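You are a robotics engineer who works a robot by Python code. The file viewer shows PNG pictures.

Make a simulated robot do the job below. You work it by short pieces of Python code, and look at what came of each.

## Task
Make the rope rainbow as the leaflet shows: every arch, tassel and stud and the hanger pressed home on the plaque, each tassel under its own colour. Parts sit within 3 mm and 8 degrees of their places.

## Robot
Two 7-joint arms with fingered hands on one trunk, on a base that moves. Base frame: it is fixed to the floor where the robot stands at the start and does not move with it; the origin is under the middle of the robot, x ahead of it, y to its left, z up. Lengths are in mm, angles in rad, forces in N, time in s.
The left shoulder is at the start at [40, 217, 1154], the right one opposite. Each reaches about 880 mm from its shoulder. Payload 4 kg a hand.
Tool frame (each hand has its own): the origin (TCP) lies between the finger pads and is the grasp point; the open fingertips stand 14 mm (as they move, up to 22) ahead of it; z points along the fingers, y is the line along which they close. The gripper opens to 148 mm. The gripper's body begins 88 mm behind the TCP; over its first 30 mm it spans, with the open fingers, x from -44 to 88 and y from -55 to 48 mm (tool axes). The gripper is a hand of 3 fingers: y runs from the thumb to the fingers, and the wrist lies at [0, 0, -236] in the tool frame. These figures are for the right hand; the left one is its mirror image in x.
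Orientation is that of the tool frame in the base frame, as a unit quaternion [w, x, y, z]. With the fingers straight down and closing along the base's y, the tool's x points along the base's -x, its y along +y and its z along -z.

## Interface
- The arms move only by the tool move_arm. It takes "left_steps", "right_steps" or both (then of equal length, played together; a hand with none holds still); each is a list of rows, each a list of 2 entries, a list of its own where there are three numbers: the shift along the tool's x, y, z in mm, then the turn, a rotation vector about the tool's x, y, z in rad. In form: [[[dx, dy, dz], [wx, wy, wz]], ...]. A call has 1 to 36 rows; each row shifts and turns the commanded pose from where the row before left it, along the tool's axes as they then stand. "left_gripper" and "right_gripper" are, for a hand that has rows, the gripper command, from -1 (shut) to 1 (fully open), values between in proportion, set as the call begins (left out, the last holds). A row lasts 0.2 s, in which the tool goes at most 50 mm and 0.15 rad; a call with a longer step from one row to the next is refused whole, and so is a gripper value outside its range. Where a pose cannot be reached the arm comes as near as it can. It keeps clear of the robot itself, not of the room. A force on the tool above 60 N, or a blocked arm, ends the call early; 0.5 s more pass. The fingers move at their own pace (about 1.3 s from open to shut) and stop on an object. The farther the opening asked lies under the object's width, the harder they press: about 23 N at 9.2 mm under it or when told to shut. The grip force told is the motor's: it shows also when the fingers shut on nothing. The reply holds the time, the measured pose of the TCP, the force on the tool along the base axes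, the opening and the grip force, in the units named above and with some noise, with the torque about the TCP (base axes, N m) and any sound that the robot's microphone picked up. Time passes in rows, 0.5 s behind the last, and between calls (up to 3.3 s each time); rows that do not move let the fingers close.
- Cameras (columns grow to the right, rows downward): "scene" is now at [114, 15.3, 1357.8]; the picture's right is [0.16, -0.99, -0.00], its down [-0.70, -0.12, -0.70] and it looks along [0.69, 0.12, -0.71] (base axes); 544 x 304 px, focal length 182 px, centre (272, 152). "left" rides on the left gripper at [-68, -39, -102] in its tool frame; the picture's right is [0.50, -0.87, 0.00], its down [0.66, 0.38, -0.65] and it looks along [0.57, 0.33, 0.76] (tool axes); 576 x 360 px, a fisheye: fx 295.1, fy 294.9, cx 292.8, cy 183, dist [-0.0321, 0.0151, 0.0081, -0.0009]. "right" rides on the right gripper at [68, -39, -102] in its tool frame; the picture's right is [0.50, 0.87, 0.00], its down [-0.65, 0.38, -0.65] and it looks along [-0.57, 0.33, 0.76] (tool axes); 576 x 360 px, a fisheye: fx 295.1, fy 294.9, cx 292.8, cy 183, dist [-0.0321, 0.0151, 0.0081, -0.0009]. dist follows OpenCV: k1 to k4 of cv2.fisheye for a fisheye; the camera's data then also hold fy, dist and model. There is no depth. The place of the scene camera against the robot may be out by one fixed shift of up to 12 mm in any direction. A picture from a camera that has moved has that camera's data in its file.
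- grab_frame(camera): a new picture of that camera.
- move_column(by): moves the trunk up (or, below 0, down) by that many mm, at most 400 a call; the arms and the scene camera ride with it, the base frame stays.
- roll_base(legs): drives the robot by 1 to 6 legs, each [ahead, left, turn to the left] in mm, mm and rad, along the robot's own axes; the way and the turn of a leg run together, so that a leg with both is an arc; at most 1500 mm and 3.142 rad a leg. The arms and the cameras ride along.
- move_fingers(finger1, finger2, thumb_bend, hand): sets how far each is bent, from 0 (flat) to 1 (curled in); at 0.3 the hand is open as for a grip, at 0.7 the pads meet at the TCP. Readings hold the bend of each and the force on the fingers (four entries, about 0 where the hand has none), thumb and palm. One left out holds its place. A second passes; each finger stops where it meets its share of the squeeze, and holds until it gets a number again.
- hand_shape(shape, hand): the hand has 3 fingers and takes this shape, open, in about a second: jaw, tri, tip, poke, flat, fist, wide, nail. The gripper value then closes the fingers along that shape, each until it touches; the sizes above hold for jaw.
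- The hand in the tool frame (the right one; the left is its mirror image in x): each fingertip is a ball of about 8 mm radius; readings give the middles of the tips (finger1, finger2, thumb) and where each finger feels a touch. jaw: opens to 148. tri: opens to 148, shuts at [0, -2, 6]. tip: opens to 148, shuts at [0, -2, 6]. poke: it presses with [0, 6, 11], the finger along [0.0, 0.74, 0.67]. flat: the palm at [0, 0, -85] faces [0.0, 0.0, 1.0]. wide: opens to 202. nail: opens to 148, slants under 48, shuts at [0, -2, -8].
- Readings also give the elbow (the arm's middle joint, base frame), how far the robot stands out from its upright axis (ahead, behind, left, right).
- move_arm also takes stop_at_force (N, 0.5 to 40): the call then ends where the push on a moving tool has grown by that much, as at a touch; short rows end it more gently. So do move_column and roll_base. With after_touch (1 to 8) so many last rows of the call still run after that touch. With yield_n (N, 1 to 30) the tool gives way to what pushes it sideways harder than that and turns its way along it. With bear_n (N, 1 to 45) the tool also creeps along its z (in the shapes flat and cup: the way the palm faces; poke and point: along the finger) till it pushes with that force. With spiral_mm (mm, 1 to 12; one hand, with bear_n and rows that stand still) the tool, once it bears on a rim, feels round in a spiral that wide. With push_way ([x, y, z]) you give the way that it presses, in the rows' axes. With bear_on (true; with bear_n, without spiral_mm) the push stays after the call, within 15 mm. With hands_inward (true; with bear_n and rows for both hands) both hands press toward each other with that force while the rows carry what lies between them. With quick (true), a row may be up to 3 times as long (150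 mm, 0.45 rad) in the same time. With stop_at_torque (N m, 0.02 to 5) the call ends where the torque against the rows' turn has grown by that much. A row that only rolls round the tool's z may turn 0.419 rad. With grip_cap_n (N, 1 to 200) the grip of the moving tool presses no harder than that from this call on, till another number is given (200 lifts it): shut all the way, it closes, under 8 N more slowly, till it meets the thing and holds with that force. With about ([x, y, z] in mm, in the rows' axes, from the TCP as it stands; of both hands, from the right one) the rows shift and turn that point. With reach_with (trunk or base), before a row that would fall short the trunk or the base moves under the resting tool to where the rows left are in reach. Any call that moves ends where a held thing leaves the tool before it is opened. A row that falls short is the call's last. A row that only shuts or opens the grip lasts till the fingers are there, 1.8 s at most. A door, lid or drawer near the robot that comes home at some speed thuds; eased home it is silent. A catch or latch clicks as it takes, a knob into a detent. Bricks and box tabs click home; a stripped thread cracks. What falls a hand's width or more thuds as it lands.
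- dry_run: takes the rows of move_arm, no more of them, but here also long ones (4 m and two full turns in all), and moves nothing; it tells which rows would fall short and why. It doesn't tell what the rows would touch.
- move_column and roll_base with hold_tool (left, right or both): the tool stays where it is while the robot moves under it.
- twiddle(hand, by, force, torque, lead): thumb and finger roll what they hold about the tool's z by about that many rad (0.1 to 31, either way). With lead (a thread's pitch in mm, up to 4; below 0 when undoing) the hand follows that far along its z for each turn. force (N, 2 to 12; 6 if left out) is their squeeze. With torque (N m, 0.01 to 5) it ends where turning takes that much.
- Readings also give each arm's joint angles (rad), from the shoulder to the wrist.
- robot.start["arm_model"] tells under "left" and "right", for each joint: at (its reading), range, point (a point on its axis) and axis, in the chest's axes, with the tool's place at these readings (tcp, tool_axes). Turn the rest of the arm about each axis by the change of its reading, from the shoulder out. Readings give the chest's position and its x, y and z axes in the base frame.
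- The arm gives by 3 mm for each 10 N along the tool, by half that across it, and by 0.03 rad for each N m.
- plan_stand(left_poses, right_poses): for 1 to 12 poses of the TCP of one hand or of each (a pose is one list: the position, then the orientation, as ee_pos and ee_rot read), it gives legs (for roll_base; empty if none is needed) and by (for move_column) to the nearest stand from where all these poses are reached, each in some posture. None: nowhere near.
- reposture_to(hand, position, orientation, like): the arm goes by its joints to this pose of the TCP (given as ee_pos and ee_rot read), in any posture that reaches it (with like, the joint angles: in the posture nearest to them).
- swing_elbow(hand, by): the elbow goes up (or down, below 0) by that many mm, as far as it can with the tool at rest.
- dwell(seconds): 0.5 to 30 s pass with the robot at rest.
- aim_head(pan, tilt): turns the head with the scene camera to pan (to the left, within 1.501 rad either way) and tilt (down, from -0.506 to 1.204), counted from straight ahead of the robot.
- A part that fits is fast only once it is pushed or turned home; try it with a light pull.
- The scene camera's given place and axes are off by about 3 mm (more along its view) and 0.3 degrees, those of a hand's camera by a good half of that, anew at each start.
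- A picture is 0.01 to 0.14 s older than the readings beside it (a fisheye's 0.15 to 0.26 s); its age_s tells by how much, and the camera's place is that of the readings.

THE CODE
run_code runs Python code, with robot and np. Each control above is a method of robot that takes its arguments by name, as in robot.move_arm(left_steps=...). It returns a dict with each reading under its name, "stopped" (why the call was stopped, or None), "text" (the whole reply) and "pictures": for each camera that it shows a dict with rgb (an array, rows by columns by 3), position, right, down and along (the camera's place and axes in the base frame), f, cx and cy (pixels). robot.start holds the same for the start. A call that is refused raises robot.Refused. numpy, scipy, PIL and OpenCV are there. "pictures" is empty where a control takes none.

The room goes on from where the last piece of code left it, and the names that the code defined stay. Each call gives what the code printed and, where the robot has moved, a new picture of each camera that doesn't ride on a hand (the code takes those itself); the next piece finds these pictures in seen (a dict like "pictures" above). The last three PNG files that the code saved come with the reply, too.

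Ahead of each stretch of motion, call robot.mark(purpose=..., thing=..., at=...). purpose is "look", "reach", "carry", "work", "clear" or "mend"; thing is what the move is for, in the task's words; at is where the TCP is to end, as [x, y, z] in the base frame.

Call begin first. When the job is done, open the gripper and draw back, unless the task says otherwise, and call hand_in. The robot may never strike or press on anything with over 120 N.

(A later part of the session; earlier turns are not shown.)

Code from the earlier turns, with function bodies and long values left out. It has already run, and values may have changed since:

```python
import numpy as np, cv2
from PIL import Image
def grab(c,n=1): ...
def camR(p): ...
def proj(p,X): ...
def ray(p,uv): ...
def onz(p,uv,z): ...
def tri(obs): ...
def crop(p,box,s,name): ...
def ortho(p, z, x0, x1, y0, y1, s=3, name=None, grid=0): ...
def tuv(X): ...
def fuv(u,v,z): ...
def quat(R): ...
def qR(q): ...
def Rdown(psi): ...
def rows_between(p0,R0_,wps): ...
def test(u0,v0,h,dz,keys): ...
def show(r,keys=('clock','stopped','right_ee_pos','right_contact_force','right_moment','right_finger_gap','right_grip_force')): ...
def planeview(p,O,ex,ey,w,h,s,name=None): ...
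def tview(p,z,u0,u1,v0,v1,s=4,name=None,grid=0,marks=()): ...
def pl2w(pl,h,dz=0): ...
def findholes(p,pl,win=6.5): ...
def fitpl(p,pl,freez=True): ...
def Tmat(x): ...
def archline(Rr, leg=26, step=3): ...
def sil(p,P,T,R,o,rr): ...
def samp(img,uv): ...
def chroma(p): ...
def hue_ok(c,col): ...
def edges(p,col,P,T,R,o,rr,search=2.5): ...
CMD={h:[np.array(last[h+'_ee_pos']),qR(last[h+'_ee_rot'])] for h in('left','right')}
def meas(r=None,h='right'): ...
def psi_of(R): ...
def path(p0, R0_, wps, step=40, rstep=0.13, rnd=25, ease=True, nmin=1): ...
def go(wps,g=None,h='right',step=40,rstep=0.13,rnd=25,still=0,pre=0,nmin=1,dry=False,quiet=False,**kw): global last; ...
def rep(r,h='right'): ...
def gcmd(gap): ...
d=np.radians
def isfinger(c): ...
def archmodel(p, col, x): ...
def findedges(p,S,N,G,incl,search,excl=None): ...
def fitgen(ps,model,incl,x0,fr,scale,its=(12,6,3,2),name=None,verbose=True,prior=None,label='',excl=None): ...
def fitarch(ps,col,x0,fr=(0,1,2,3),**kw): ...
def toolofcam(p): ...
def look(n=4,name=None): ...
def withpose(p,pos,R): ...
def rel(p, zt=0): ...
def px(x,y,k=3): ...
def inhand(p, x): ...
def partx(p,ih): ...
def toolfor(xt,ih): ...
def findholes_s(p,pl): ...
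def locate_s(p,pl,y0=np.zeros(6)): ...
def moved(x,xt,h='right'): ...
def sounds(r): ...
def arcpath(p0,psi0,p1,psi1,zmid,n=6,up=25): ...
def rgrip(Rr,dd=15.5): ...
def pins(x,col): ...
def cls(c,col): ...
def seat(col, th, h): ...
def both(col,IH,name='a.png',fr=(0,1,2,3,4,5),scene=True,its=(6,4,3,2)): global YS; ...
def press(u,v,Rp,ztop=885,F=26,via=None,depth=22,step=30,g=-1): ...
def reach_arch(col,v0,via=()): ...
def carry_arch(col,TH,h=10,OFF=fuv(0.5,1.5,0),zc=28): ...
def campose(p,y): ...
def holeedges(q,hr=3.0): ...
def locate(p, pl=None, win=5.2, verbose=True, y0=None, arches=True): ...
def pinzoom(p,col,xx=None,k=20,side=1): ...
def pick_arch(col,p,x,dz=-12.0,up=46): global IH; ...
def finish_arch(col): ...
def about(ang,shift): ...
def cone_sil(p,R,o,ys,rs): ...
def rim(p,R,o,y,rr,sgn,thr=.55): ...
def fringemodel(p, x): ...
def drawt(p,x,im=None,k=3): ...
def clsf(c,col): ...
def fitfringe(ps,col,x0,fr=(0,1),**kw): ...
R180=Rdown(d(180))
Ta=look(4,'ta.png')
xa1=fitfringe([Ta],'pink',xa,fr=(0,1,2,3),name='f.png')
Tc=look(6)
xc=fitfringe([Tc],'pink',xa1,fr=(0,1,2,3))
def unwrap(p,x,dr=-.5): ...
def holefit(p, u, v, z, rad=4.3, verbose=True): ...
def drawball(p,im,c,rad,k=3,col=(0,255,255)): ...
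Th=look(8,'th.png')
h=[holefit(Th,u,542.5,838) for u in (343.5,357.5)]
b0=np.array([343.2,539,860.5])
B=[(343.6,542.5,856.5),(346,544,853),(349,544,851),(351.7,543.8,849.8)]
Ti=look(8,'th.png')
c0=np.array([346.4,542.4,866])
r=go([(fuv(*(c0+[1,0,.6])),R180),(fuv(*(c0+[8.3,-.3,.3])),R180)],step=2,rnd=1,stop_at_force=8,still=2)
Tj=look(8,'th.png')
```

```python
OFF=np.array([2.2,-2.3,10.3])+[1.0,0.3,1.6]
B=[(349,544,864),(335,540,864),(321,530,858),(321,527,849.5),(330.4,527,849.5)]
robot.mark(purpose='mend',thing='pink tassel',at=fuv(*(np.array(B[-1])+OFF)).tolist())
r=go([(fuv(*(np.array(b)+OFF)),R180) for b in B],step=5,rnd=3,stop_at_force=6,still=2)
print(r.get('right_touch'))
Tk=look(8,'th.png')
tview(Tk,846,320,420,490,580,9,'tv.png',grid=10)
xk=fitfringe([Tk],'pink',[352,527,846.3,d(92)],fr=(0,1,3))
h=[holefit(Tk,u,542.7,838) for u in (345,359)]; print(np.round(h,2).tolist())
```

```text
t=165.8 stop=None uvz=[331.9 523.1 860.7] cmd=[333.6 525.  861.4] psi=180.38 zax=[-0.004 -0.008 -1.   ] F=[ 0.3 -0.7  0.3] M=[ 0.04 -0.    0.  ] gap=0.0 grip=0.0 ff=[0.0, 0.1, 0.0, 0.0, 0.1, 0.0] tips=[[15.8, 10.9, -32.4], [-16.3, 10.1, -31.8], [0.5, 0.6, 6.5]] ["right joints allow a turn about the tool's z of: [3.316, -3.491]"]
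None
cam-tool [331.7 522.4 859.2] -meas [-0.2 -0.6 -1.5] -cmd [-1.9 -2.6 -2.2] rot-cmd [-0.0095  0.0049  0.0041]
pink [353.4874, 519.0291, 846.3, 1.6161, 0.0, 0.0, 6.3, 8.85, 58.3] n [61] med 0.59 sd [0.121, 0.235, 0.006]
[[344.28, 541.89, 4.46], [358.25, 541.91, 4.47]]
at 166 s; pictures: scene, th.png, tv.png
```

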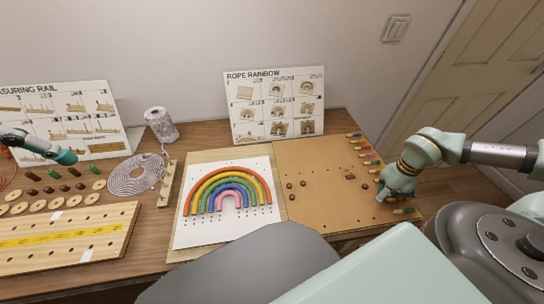

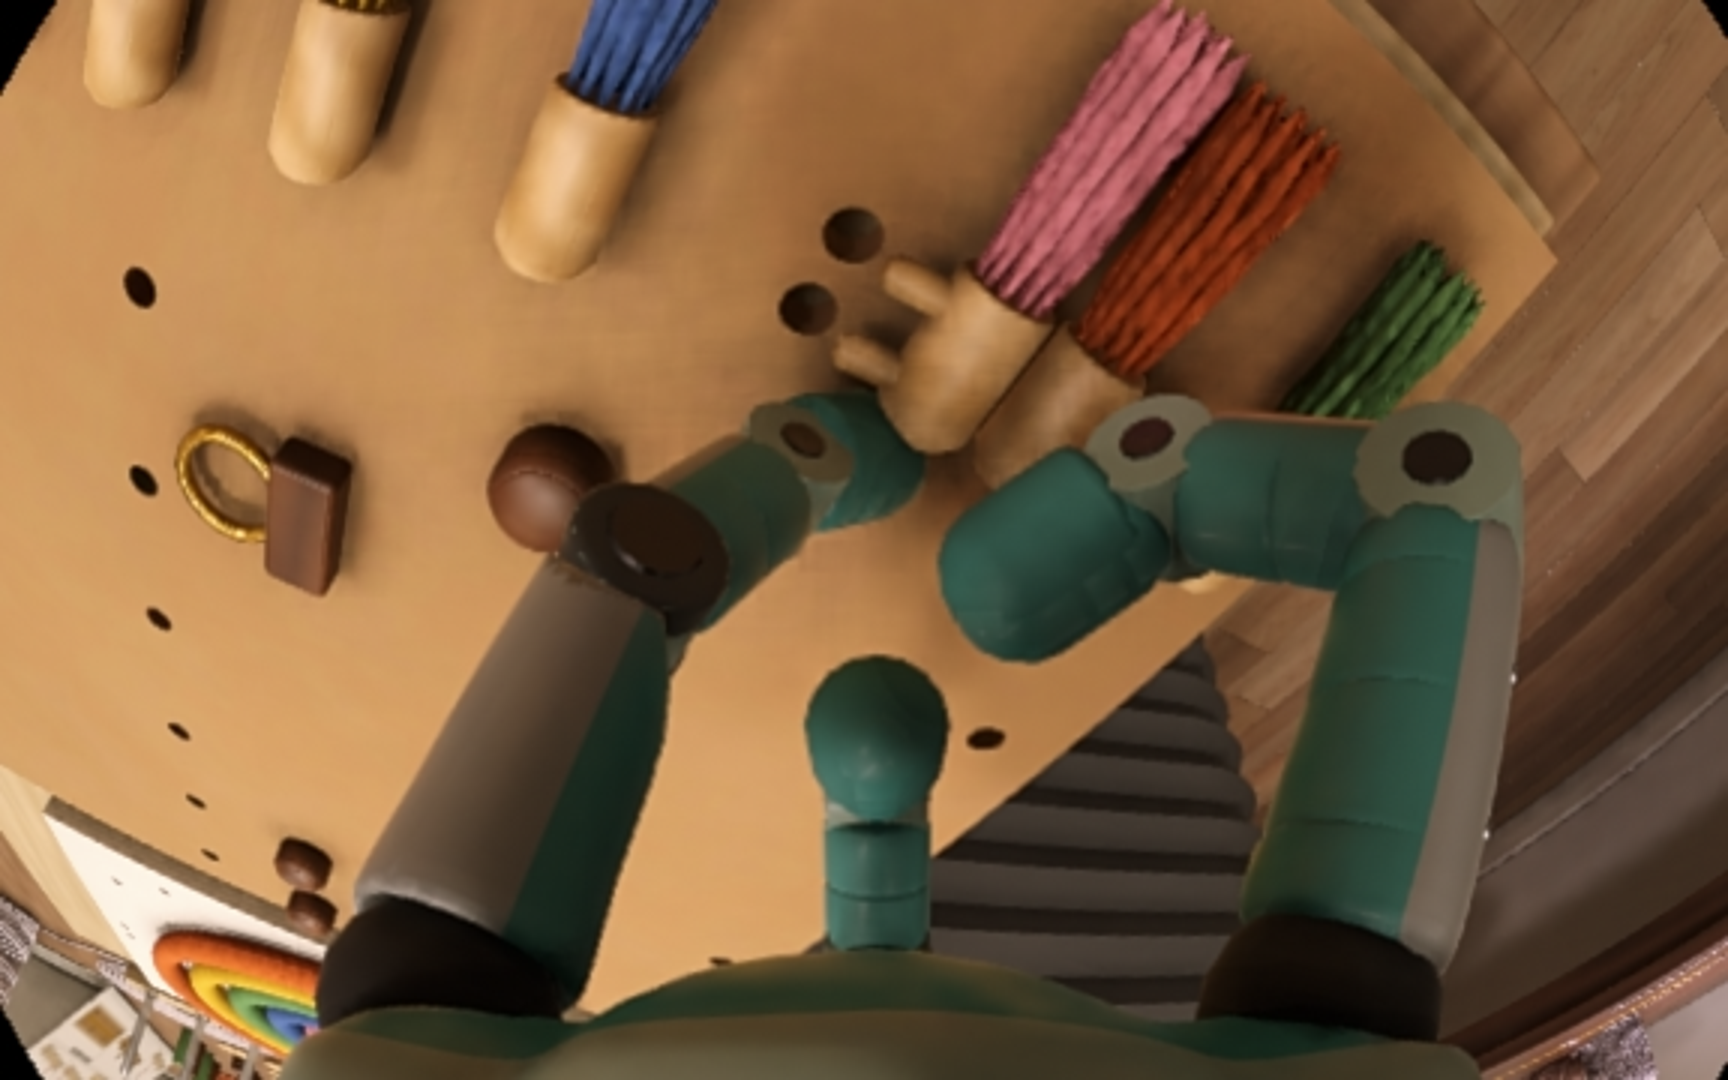

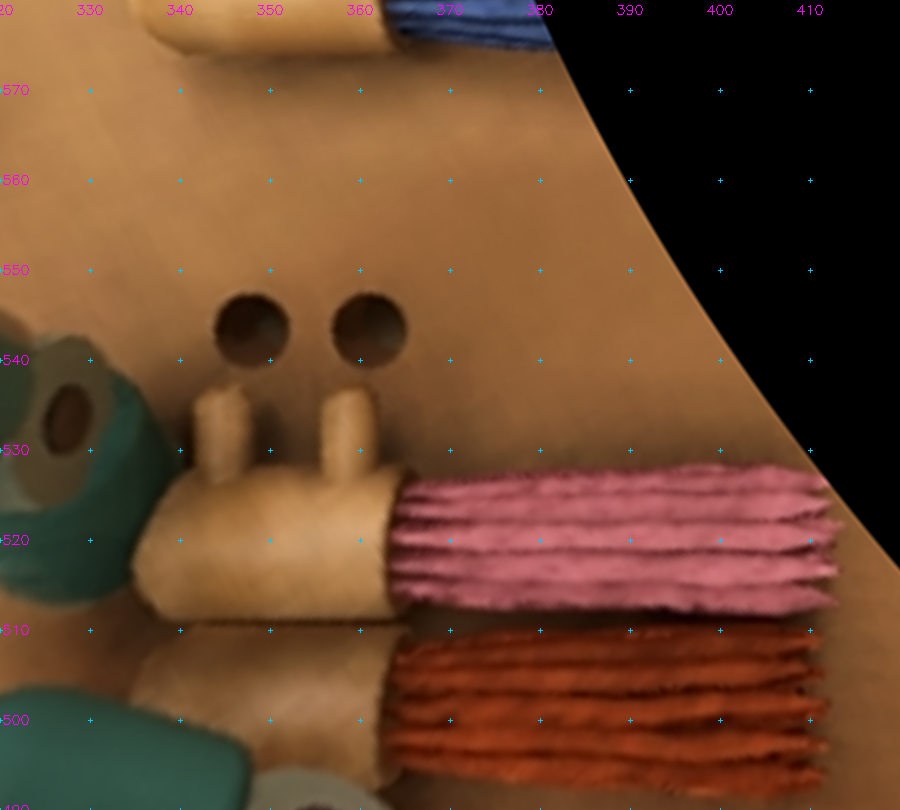

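```python
b0=np.array([329.8,523.4,848.9]); OFF=tuv(CMD['right'][0])-b0+[-.6,-1,0]
B=[(327,523,853),(330,519,865),(352,512.7,866),(352,512.7,860.8),(352,519.2,861.6),(352,527,861.8)]
robot.mark(purpose='mend',thing='pink tassel',at=fuv(*(np.array(B[-1])+OFF)).tolist())
r=go([(fuv(*(np.array(b)+OFF)),R180) for b in B],step=4,rnd=2,stop_at_force=8,still=2)
print(r.get('right_touch'))
Tl=look(8,'th.png')
tview(Tl,846,320,420,490,580,9,'tv.png',grid=10)
xl=fitfringe([Tl],'pink',[353,526,846.3,d(92)],fr=(0,1,3))
h=[holefit(Tl,u,542.7,838) for u in (345,359)]; print(np.round(h,2).tolist())
```

```text
t=169.9 stop=None uvz=[354.9 525.2 873.9] cmd=[355.2 527.6 874.3] psi=180.38 zax=[-0.004 -0.008 -1.   ] F=[0.9 0.  1.3] M=[-0.02 -0.02 -0.02] gap=0.0 grip=0.1 ff=[0.0, 0.1, 0.0, 0.1, 1.9, 0.0] tips=[[15.8, 10.9, -32.4], [-16.3, 10.1, -31.8], [-0.7, 0.8, 4.9]] ["right joints allow a turn about the tool's z of: [3.491, -3.316]"]
[None, None, [-3.5, 2.2, 15.1]]
cam-tool [354.  526.2 874.4] -meas [-0.9  1.   0.5] -cmd [-1.2 -1.4  0.1] rot-cmd [-0.0093  0.0043  0.0037]
pink [353.2176, 526.8008, 846.3, 1.6181, 0.0, 0.0, 6.3, 8.85, 58.3] n [55] med 0.27 sd [0.154, 0.206, 0.006]
[[344.04, 541.99, 4.35], [358.13, 541.76, 4.51]]
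at 170 s; pictures: scene, th.png, tv.png
```

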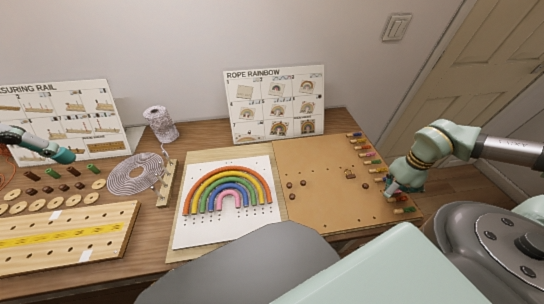

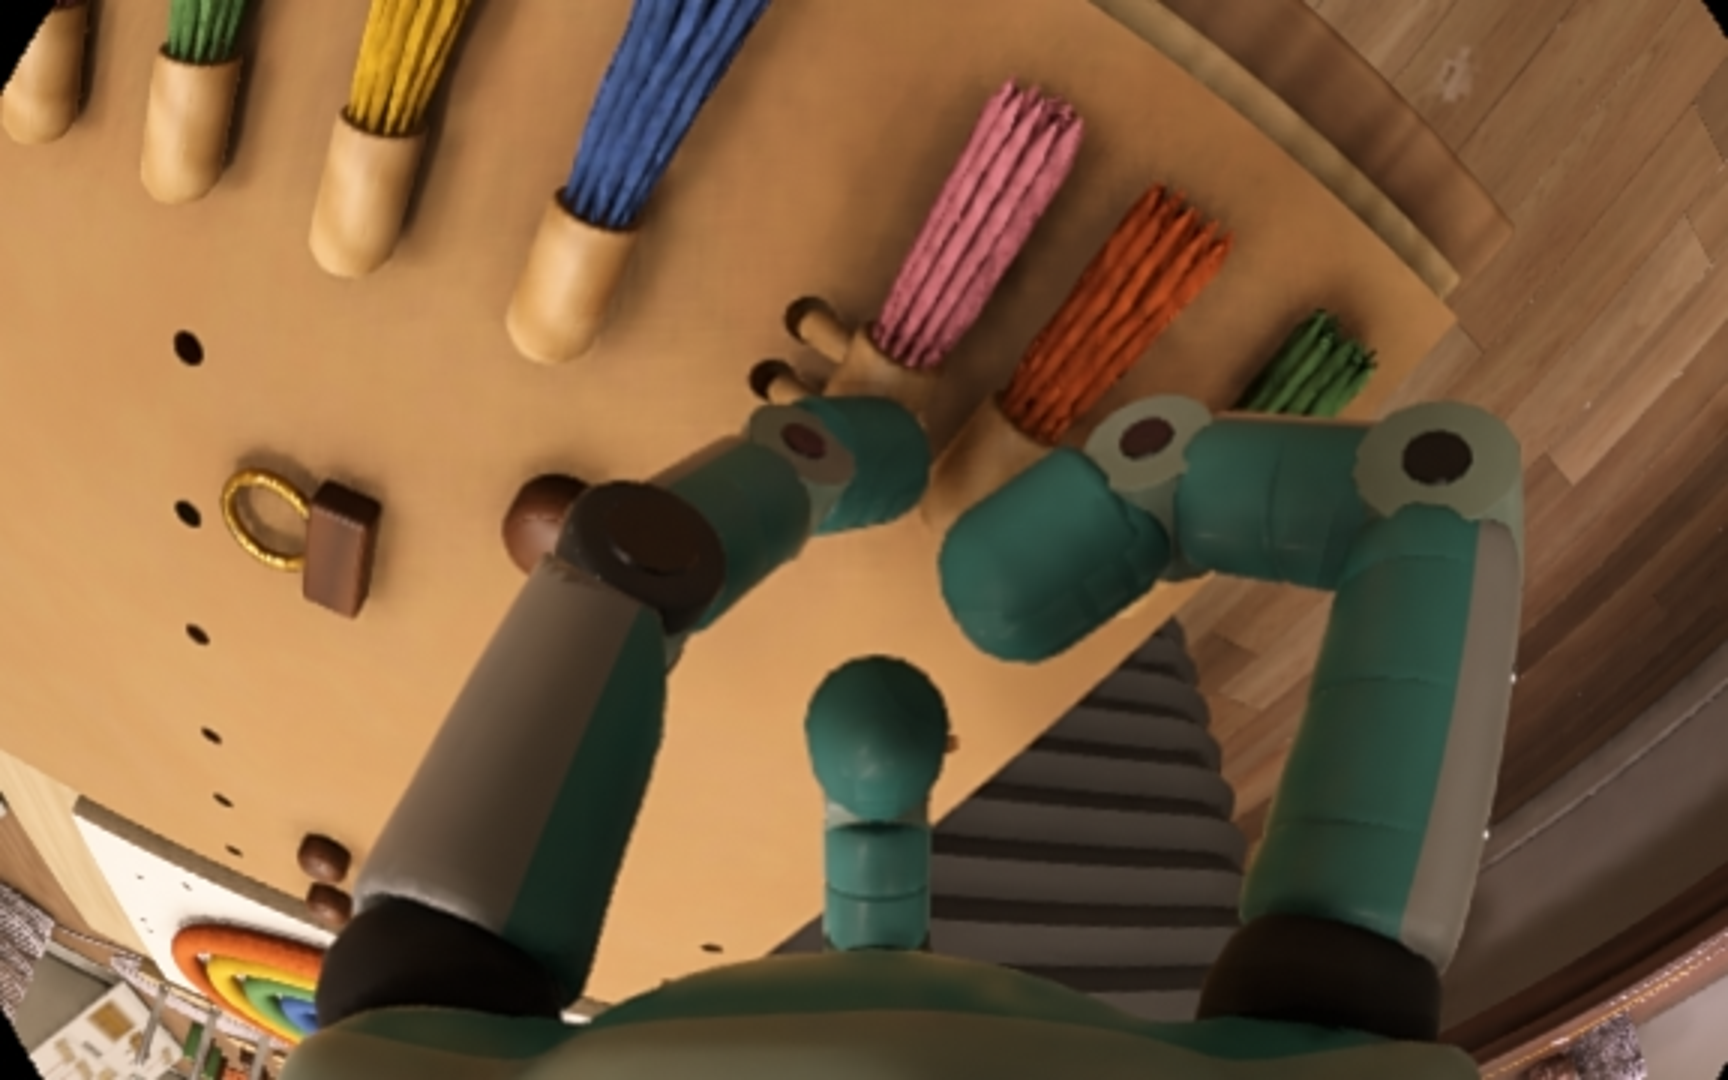

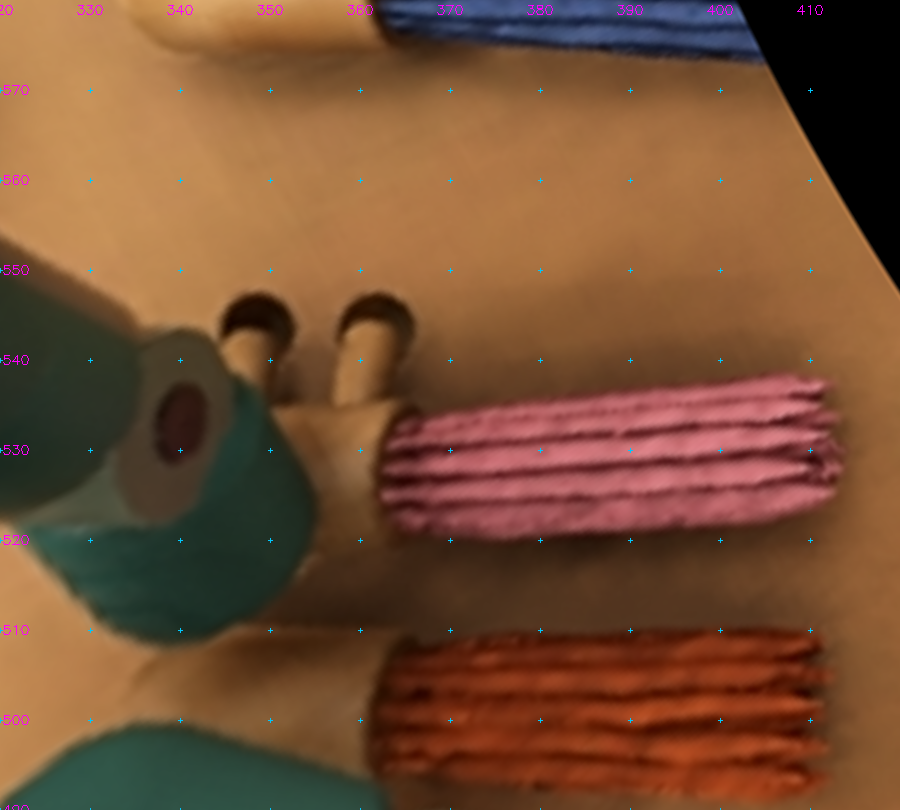

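```python
b0=np.array([351.8,527,863.6]); OFF=tuv(CMD['right'][0])-b0
B=[(351.8,526.5,867),(351.8,518,866),(351.8,516,860),(351.8,521,861.5),(351.8,527.4,862.8),(351.5,540,862.2)]
robot.mark(purpose='mend',thing='pink tassel',at=fuv(*(np.array(B[-1])+OFF)).tolist())
r=go([(fuv(*(np.array(b)+OFF)),R180) for b in B],step=4,rnd=2,stop_at_force=9,still=2)
print(r.get('right_touch'))
Tm=look(8,'th.png')
tview(Tm,846,320,420,490,580,9,'tv.png',grid=10)
xm=fitfringe([Tm],'pink',[352,540,846.3,d(91)],fr=(0,1,3))
xo=fitfringe([Tm],'blue',[352,582,846.3,d(90)],fr=(0,1))
ims=[]
for p,x in ((Ta,xa1),(Tm,xm),(Tl,xl),(Tc,xc)):
    im,c=unwrap(p,x); ims.append(im*(c>.15)[...,None])
Image.fromarray(cv2.resize(np.hstack(ims).astype(np.uint8),None,fx=4.5,fy=5,interpolation=cv2.INTER_CUBIC)).save('uw.png')
```

```text
t=173.3 stop=None uvz=[353.2 539.9 872.8] cmd=[354.9 540.6 872.9] psi=180.38 zax=[-0.004 -0.008 -1.   ] F=[ 0.2 -0.7  6.1] M=[-0.02 -0.02 -0.01] gap=0.0 grip=0.1 ff=[0.0, 0.0, 0.0, 0.1, 5.4, 0.0] tips=[[15.8, 10.9, -32.4], [-16.3, 10.1, -31.8], [-0.7, 0.8, 4.9]] ["right joints allow a turn about the tool's z of: [3.491, -3.316]"]
[None, None, [-0.4, 3.5, 13.9]]
cam-tool [351.8 539.5 874. ] -meas [-1.4 -0.4  1.2] -cmd [-3.1 -1.1  1.1] rot-cmd [-0.0088  0.0046  0.0037]
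pink [351.0922, 538.1733, 846.3, 1.5728, 0.0, 0.0, 6.3, 8.85, 58.3] n [65] med 0.33 sd [0.112, 0.27, 0.007]
blue [350.0333, 582.6749, 846.3, 1.5708, 0.0, 0.0, 6.3, 8.85, 58.3] n [54] med 0.33 sd [0.23, 0.06]
at 174 s; pictures: scene, th.png, tv.png, uw.png
```

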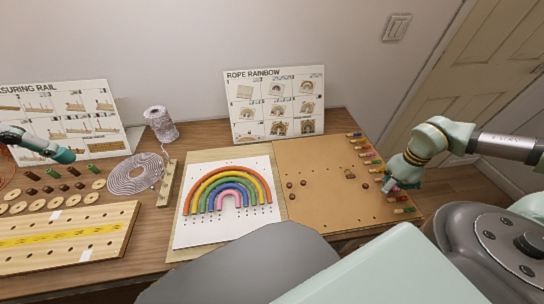

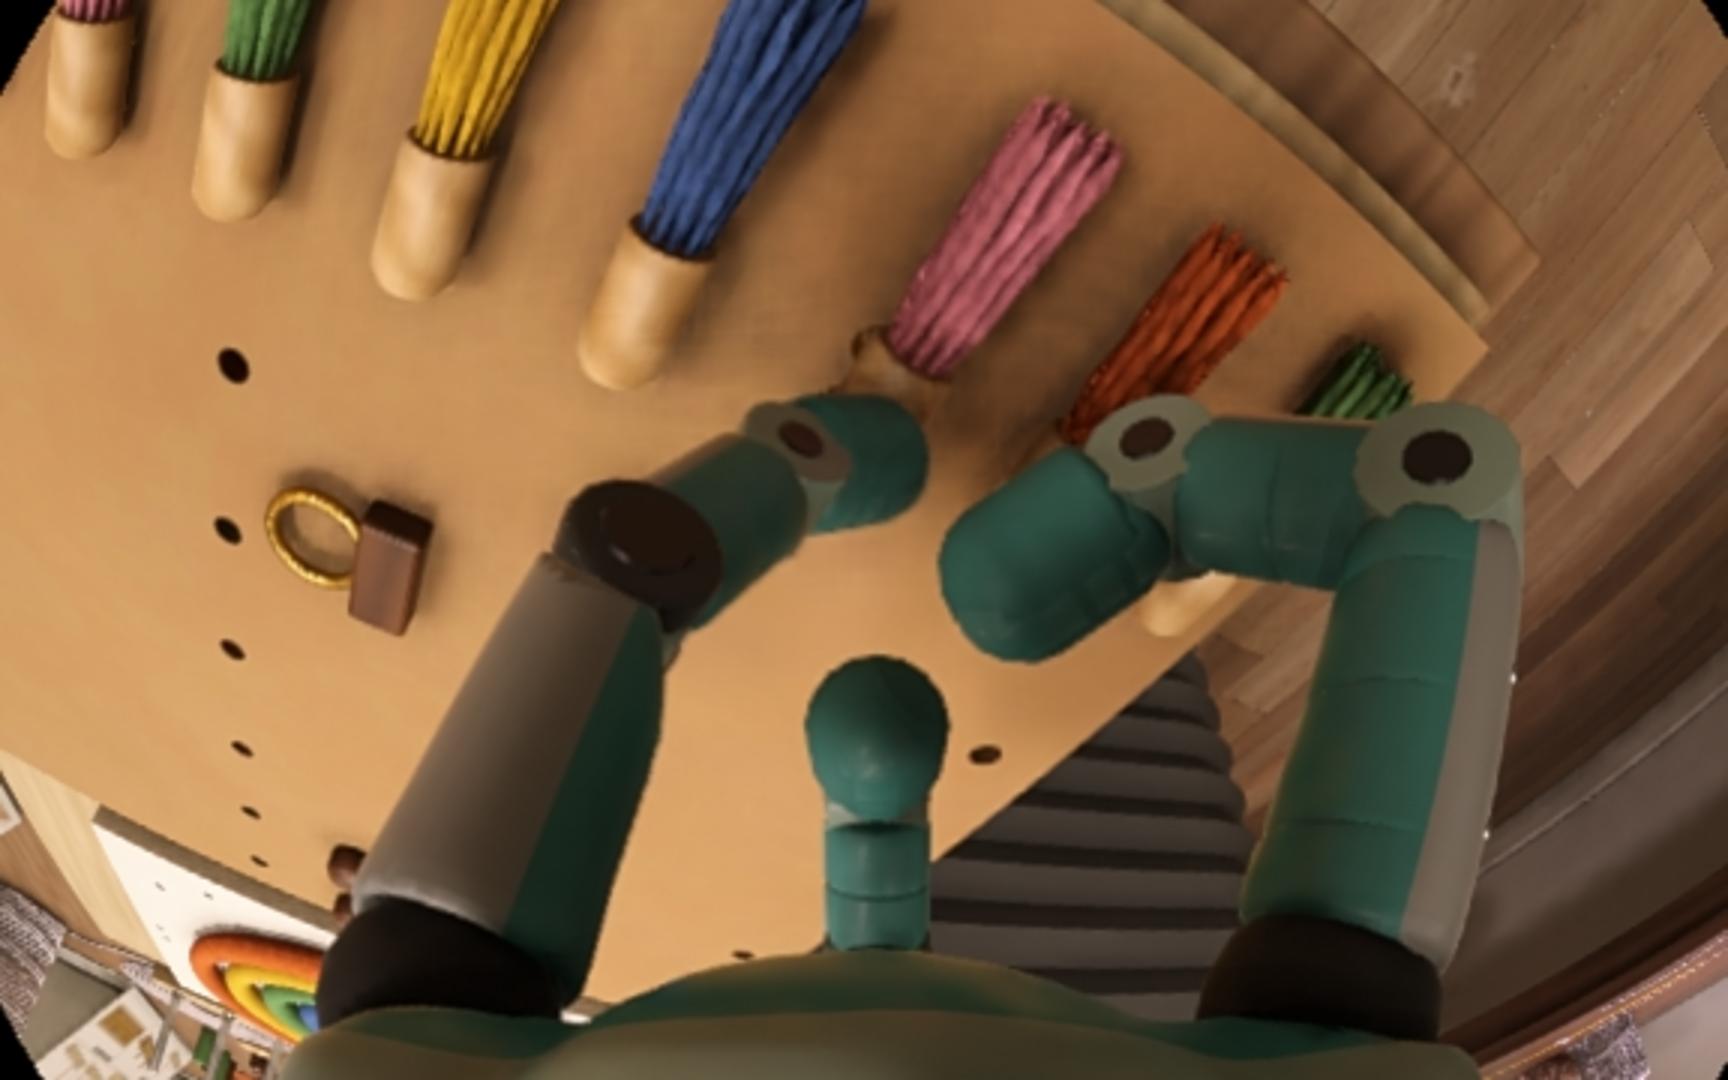

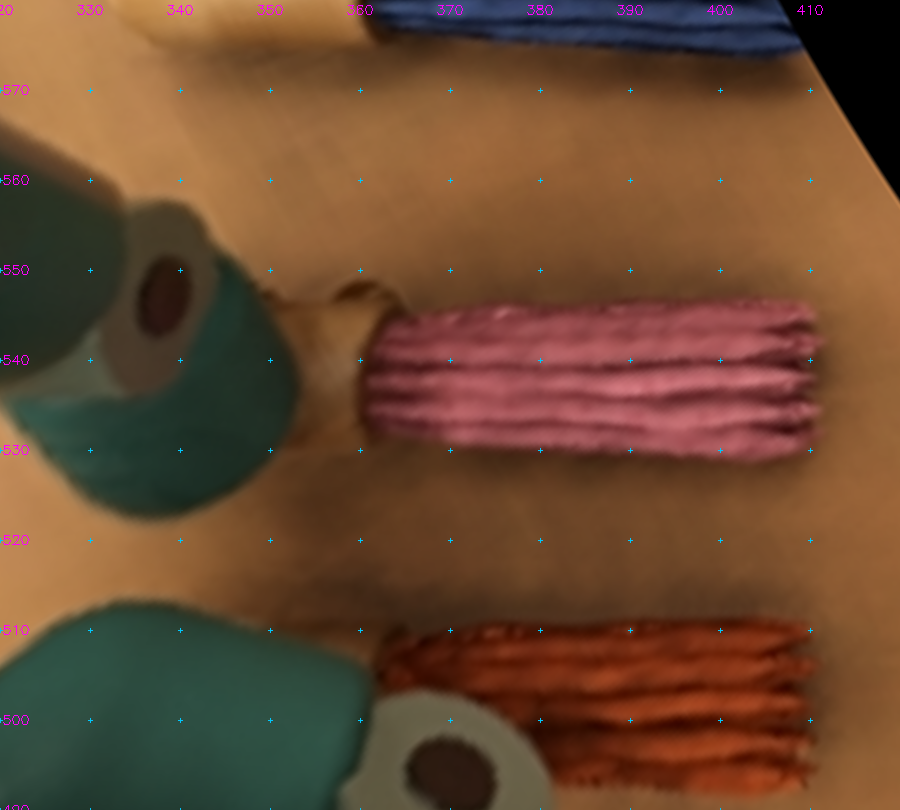

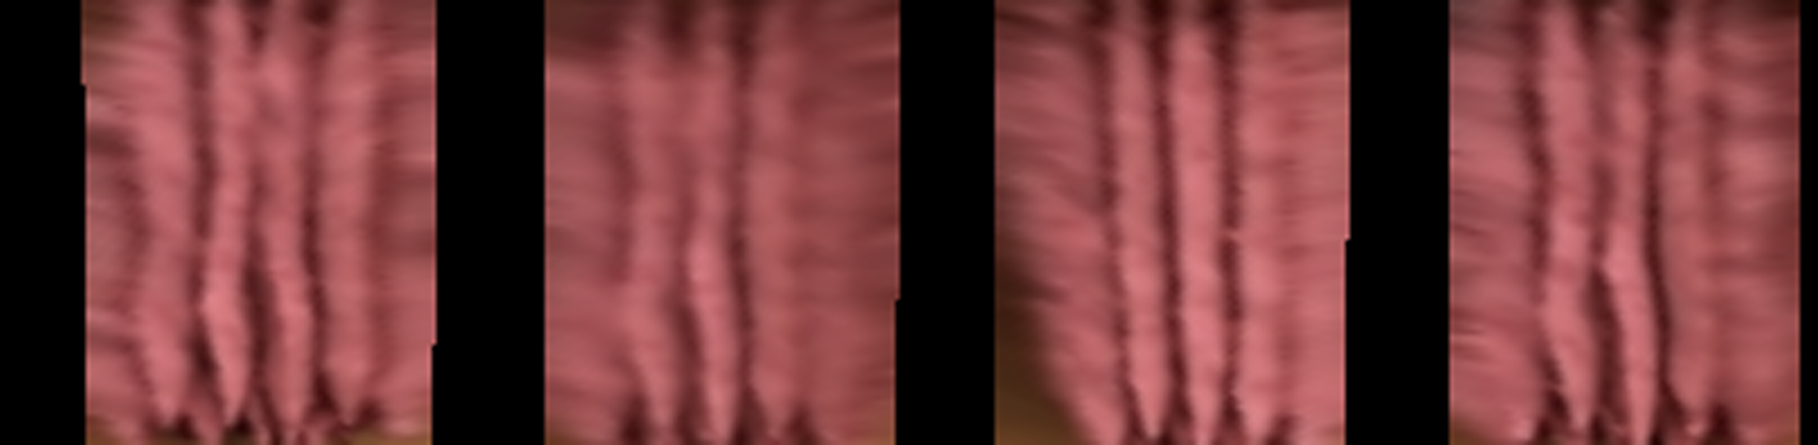

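```python
c0=tuv(CMD['right'][0])
r=go([(fuv(*(c0+[0,2,.5])),R180),(fuv(*(c0+[0,5.8,.2])),R180)],step=2,rnd=1,stop_at_force=9,still=3)
print(r.get('right_touch'))
Tn=look(8,'th.png')
xn=fitfringe([Tn],'pink',[352,541,846.3,d(90)],fr=(0,1,3))
xo=fitfringe([Tn],'blue',[352,582,846.3,d(90)],fr=(0,1))
xa2=fitfringe([Ta],'pink',[353,543,846.3,d(90)],fr=(0,1,3))
ims=[]
for p,x in ((Ta,xa2),(Tn,xn),(Tm,xm),(Ta,xa1)):
    im,c=unwrap(p,x); ims.append(im*(c>.15)[...,None])
Image.fromarray(cv2.resize(np.hstack(ims).astype(np.uint8),None,fx=4.5,fy=5,interpolation=cv2.INTER_CUBIC)).save('uw.png')
```

```text
t=175.5 stop=None uvz=[353.3 545.4 873.4] cmd=[354.9 546.4 873.1] psi=180.38 zax=[-0.003 -0.01  -1.   ] F=[-0.4 -1.3  6.4] M=[-0.02  0.01  0.  ] gap=0.0 grip=0.0 ff=[0.0, 0.1, 0.1, 0.0, 5.7, 0.1] tips=[[15.8, 10.9, -32.4], [-16.3, 10.1, -31.8], [-0.2, 1.1, 6.0]] ["right joints allow a turn about the tool's z of: [3.491, -3.316]"]
[None, None, [-0.3, 2.2, 15.1]]
cam-tool [352.8 544.6 873.2] -meas [-0.6 -0.8 -0.2] -cmd [-2.1 -1.8  0.1] rot-cmd [-0.0097  0.0061  0.0046]
pink [353.2359, 540.5153, 846.3, 1.5723, 0.0, 0.0, 6.3, 8.85, 58.3] n [69] med 0.31 sd [0.11, 0.215, 0.006]
blue [351.7122, 582.292, 846.3, 1.5708, 0.0, 0.0, 6.3, 8.85, 58.3] n [61] med 0.43 sd [0.152, 0.062]
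pink [351.7741, 542.8274, 846.3, 1.5742, 0.0, 0.0, 6.3, 8.85, 58.3] n [63] med 0.22 sd [0.12, 0.163, 0.004]
at 176 s; pictures: scene, th.png, uw.png
```

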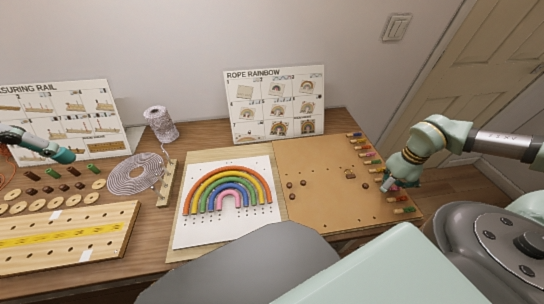

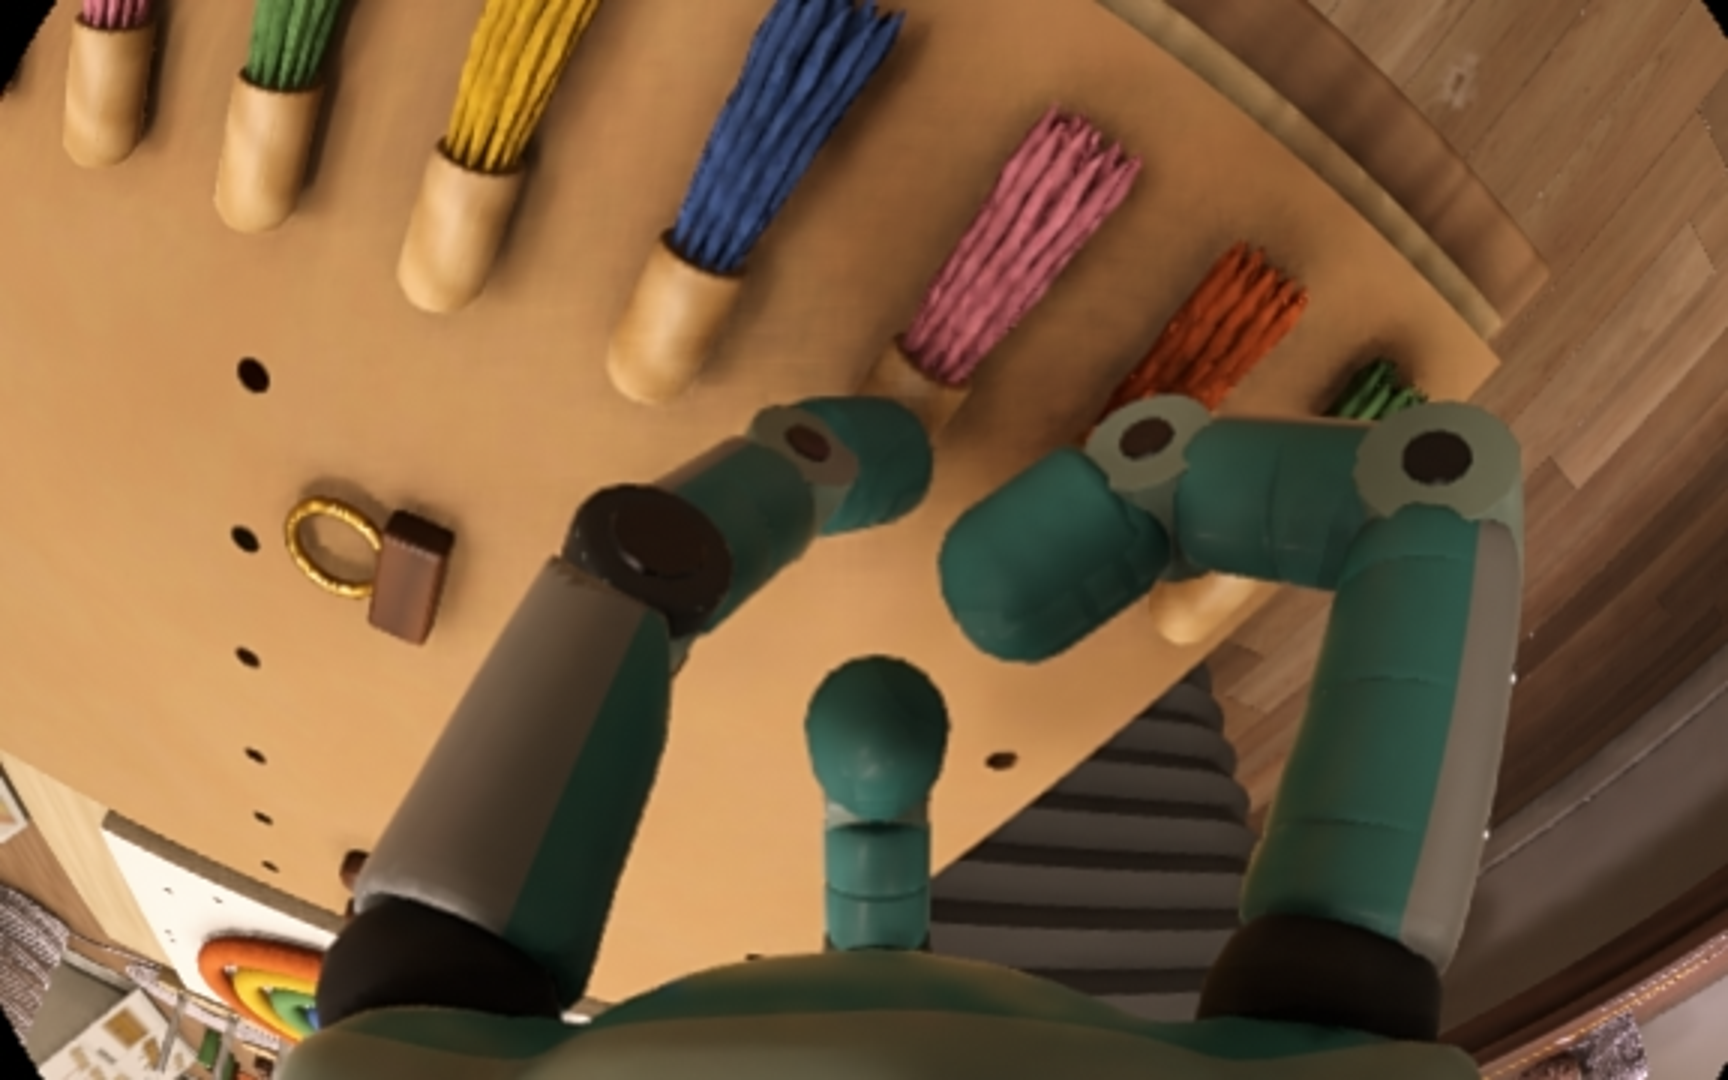

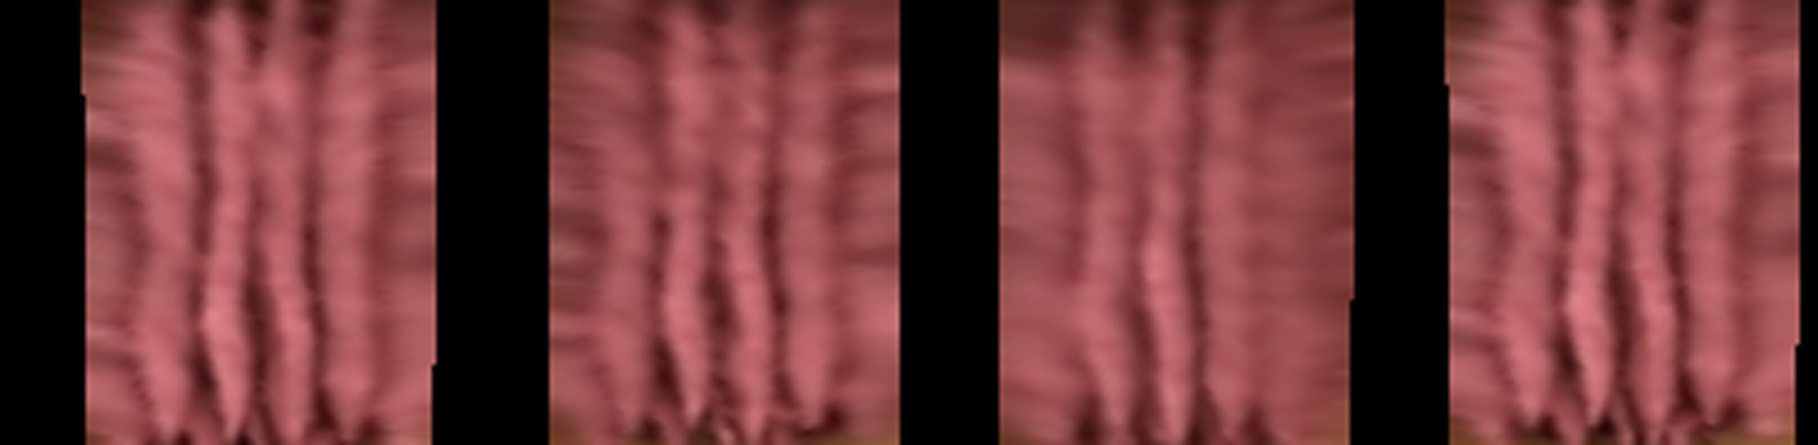

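```python
robot.mark(purpose='reach',thing='pink tassel',at=fuv(364.6,536.4,860.4).tolist())
c0=tuv(CMD['right'][0])
r=go([(fuv(*(c0+[0,0,8])),R180),(fuv(364.6,536.4,893),R180)],step=12,rnd=6,quiet=True)
r=robot.hand_shape(shape='jaw',hand='right'); last=r
r=go([(fuv(364.6,536.4,880),R180)],g=gcmd(36),step=3,still=1)
To=look(6,'to.png')
xo=fitfringe([To],'pink',[353.2,540.5,846.3,d(90)],fr=(0,1,3)); print(inhand(To,xo)[0])
```

```text
t=179.8 stop=None uvz=[363.  535.4 879.2] cmd=[364.6 536.4 880. ] psi=180.38 zax=[-0.004 -0.008 -1.   ] F=[ 0.3  0.1 -1.3] M=[-0.    0.02 -0.03] gap=40.2 grip=4.4 ff=[0.0, 0.1, 0.0, 0.0, 0.0, 0.0] tips=[[20.8, 12.8, 5.1], [-20.8, 12.0, 4.8], [-0.6, -31.0, 5.8]] ["right joints allow a turn about the tool's z of: [3.491, -3.142]"]
cam-tool [362.4 535.4 880. ] -meas [-0.6  0.1  0.8] -cmd [-2.2 -1.   0. ] rot-cmd [-0.0107  0.0056  0.0046]
pink [351.8823, 541.4559, 846.3, 1.563, 0.0, 0.0, 6.3, 8.85, 58.3] n [68] med 0.35 sd [0.145, 0.238, 0.006]
[-10.31179376  -6.43290703  33.69687165]
at 180 s; pictures: scene, to.png
```

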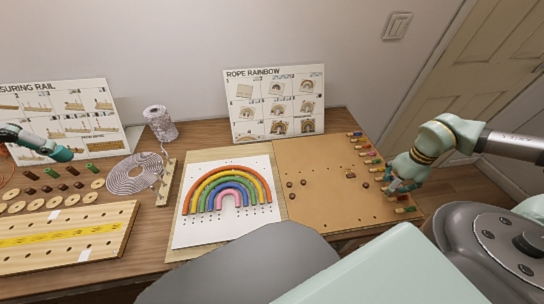

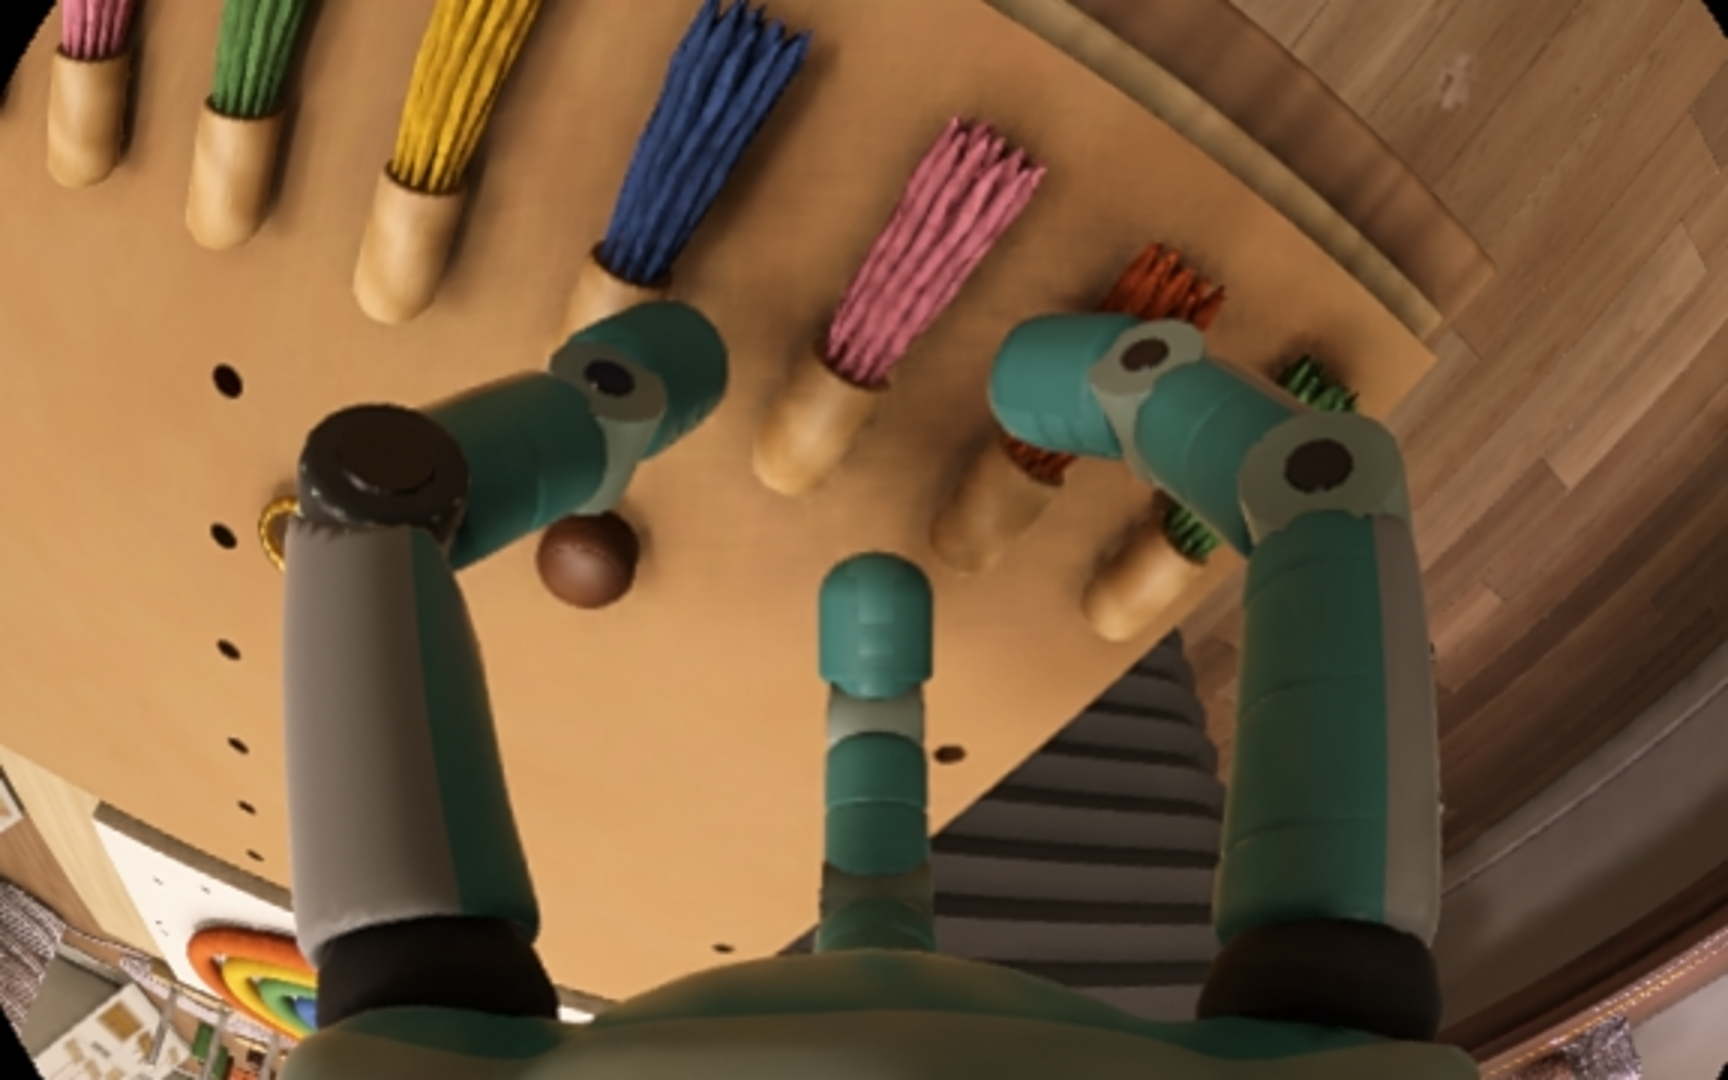

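```python
c0=tuv(CMD['right'][0])
r=go([(fuv(*(c0+[-.4,1.3,-8])),R180),(fuv(*(c0+[-.4,1.3,-20.7])),R180)],step=6,rnd=4,stop_at_force=4,still=2)
Tp=look(8,'to.png')
xp=fitfringe([Tp],'pink',xo,fr=(0,1,3)); print(inhand(Tp,xp)[0])
xp2=fitfringe([Tp],'pink',xp,fr=(0,1,2,3)); print(inhand(Tp,xp2)[0])
```

```text
t=181.3 stop=None uvz=[363.  537.3 858.5] cmd=[364.2 537.7 859.3] psi=180.31 zax=[-0.002 -0.007 -1.   ] F=[1.4 0.2 2. ] M=[ 0.04 -0.   -0.02] gap=34.2 grip=0.1 ff=[0.0, 0.0, 0.1, 0.1, 2.1, 0.1] tips=[[22.1, 12.6, 5.7], [-22.0, 12.9, 5.5], [-0.3, -25.3, 5.8]] ["right joints allow a turn about the tool's z of: [3.491, -3.316]"]
cam-tool [362.6 538.7 859.5] -meas [-0.4  1.5  1. ] -cmd [-1.6  1.   0.2] rot-cmd [-0.0081  0.0044  0.0022]
pink [352.3506, 542.6987, 846.3, 1.5678, 0.0, 0.0, 6.3, 8.85, 58.3] n [57] med 0.31 sd [0.154, 0.24, 0.006]
[-10.20705974  -4.09044643  13.23069748]
pink [353.1439, 542.9062, 847.4153, 1.5719, 0.0, 0.0, 6.3, 8.85, 58.3] n [59] med 0.33 sd [0.27, 0.252, 0.561, 0.006]
[-9.41819587 -4.28719052 12.11032373]
at 181 s; pictures: scene, to.png
```

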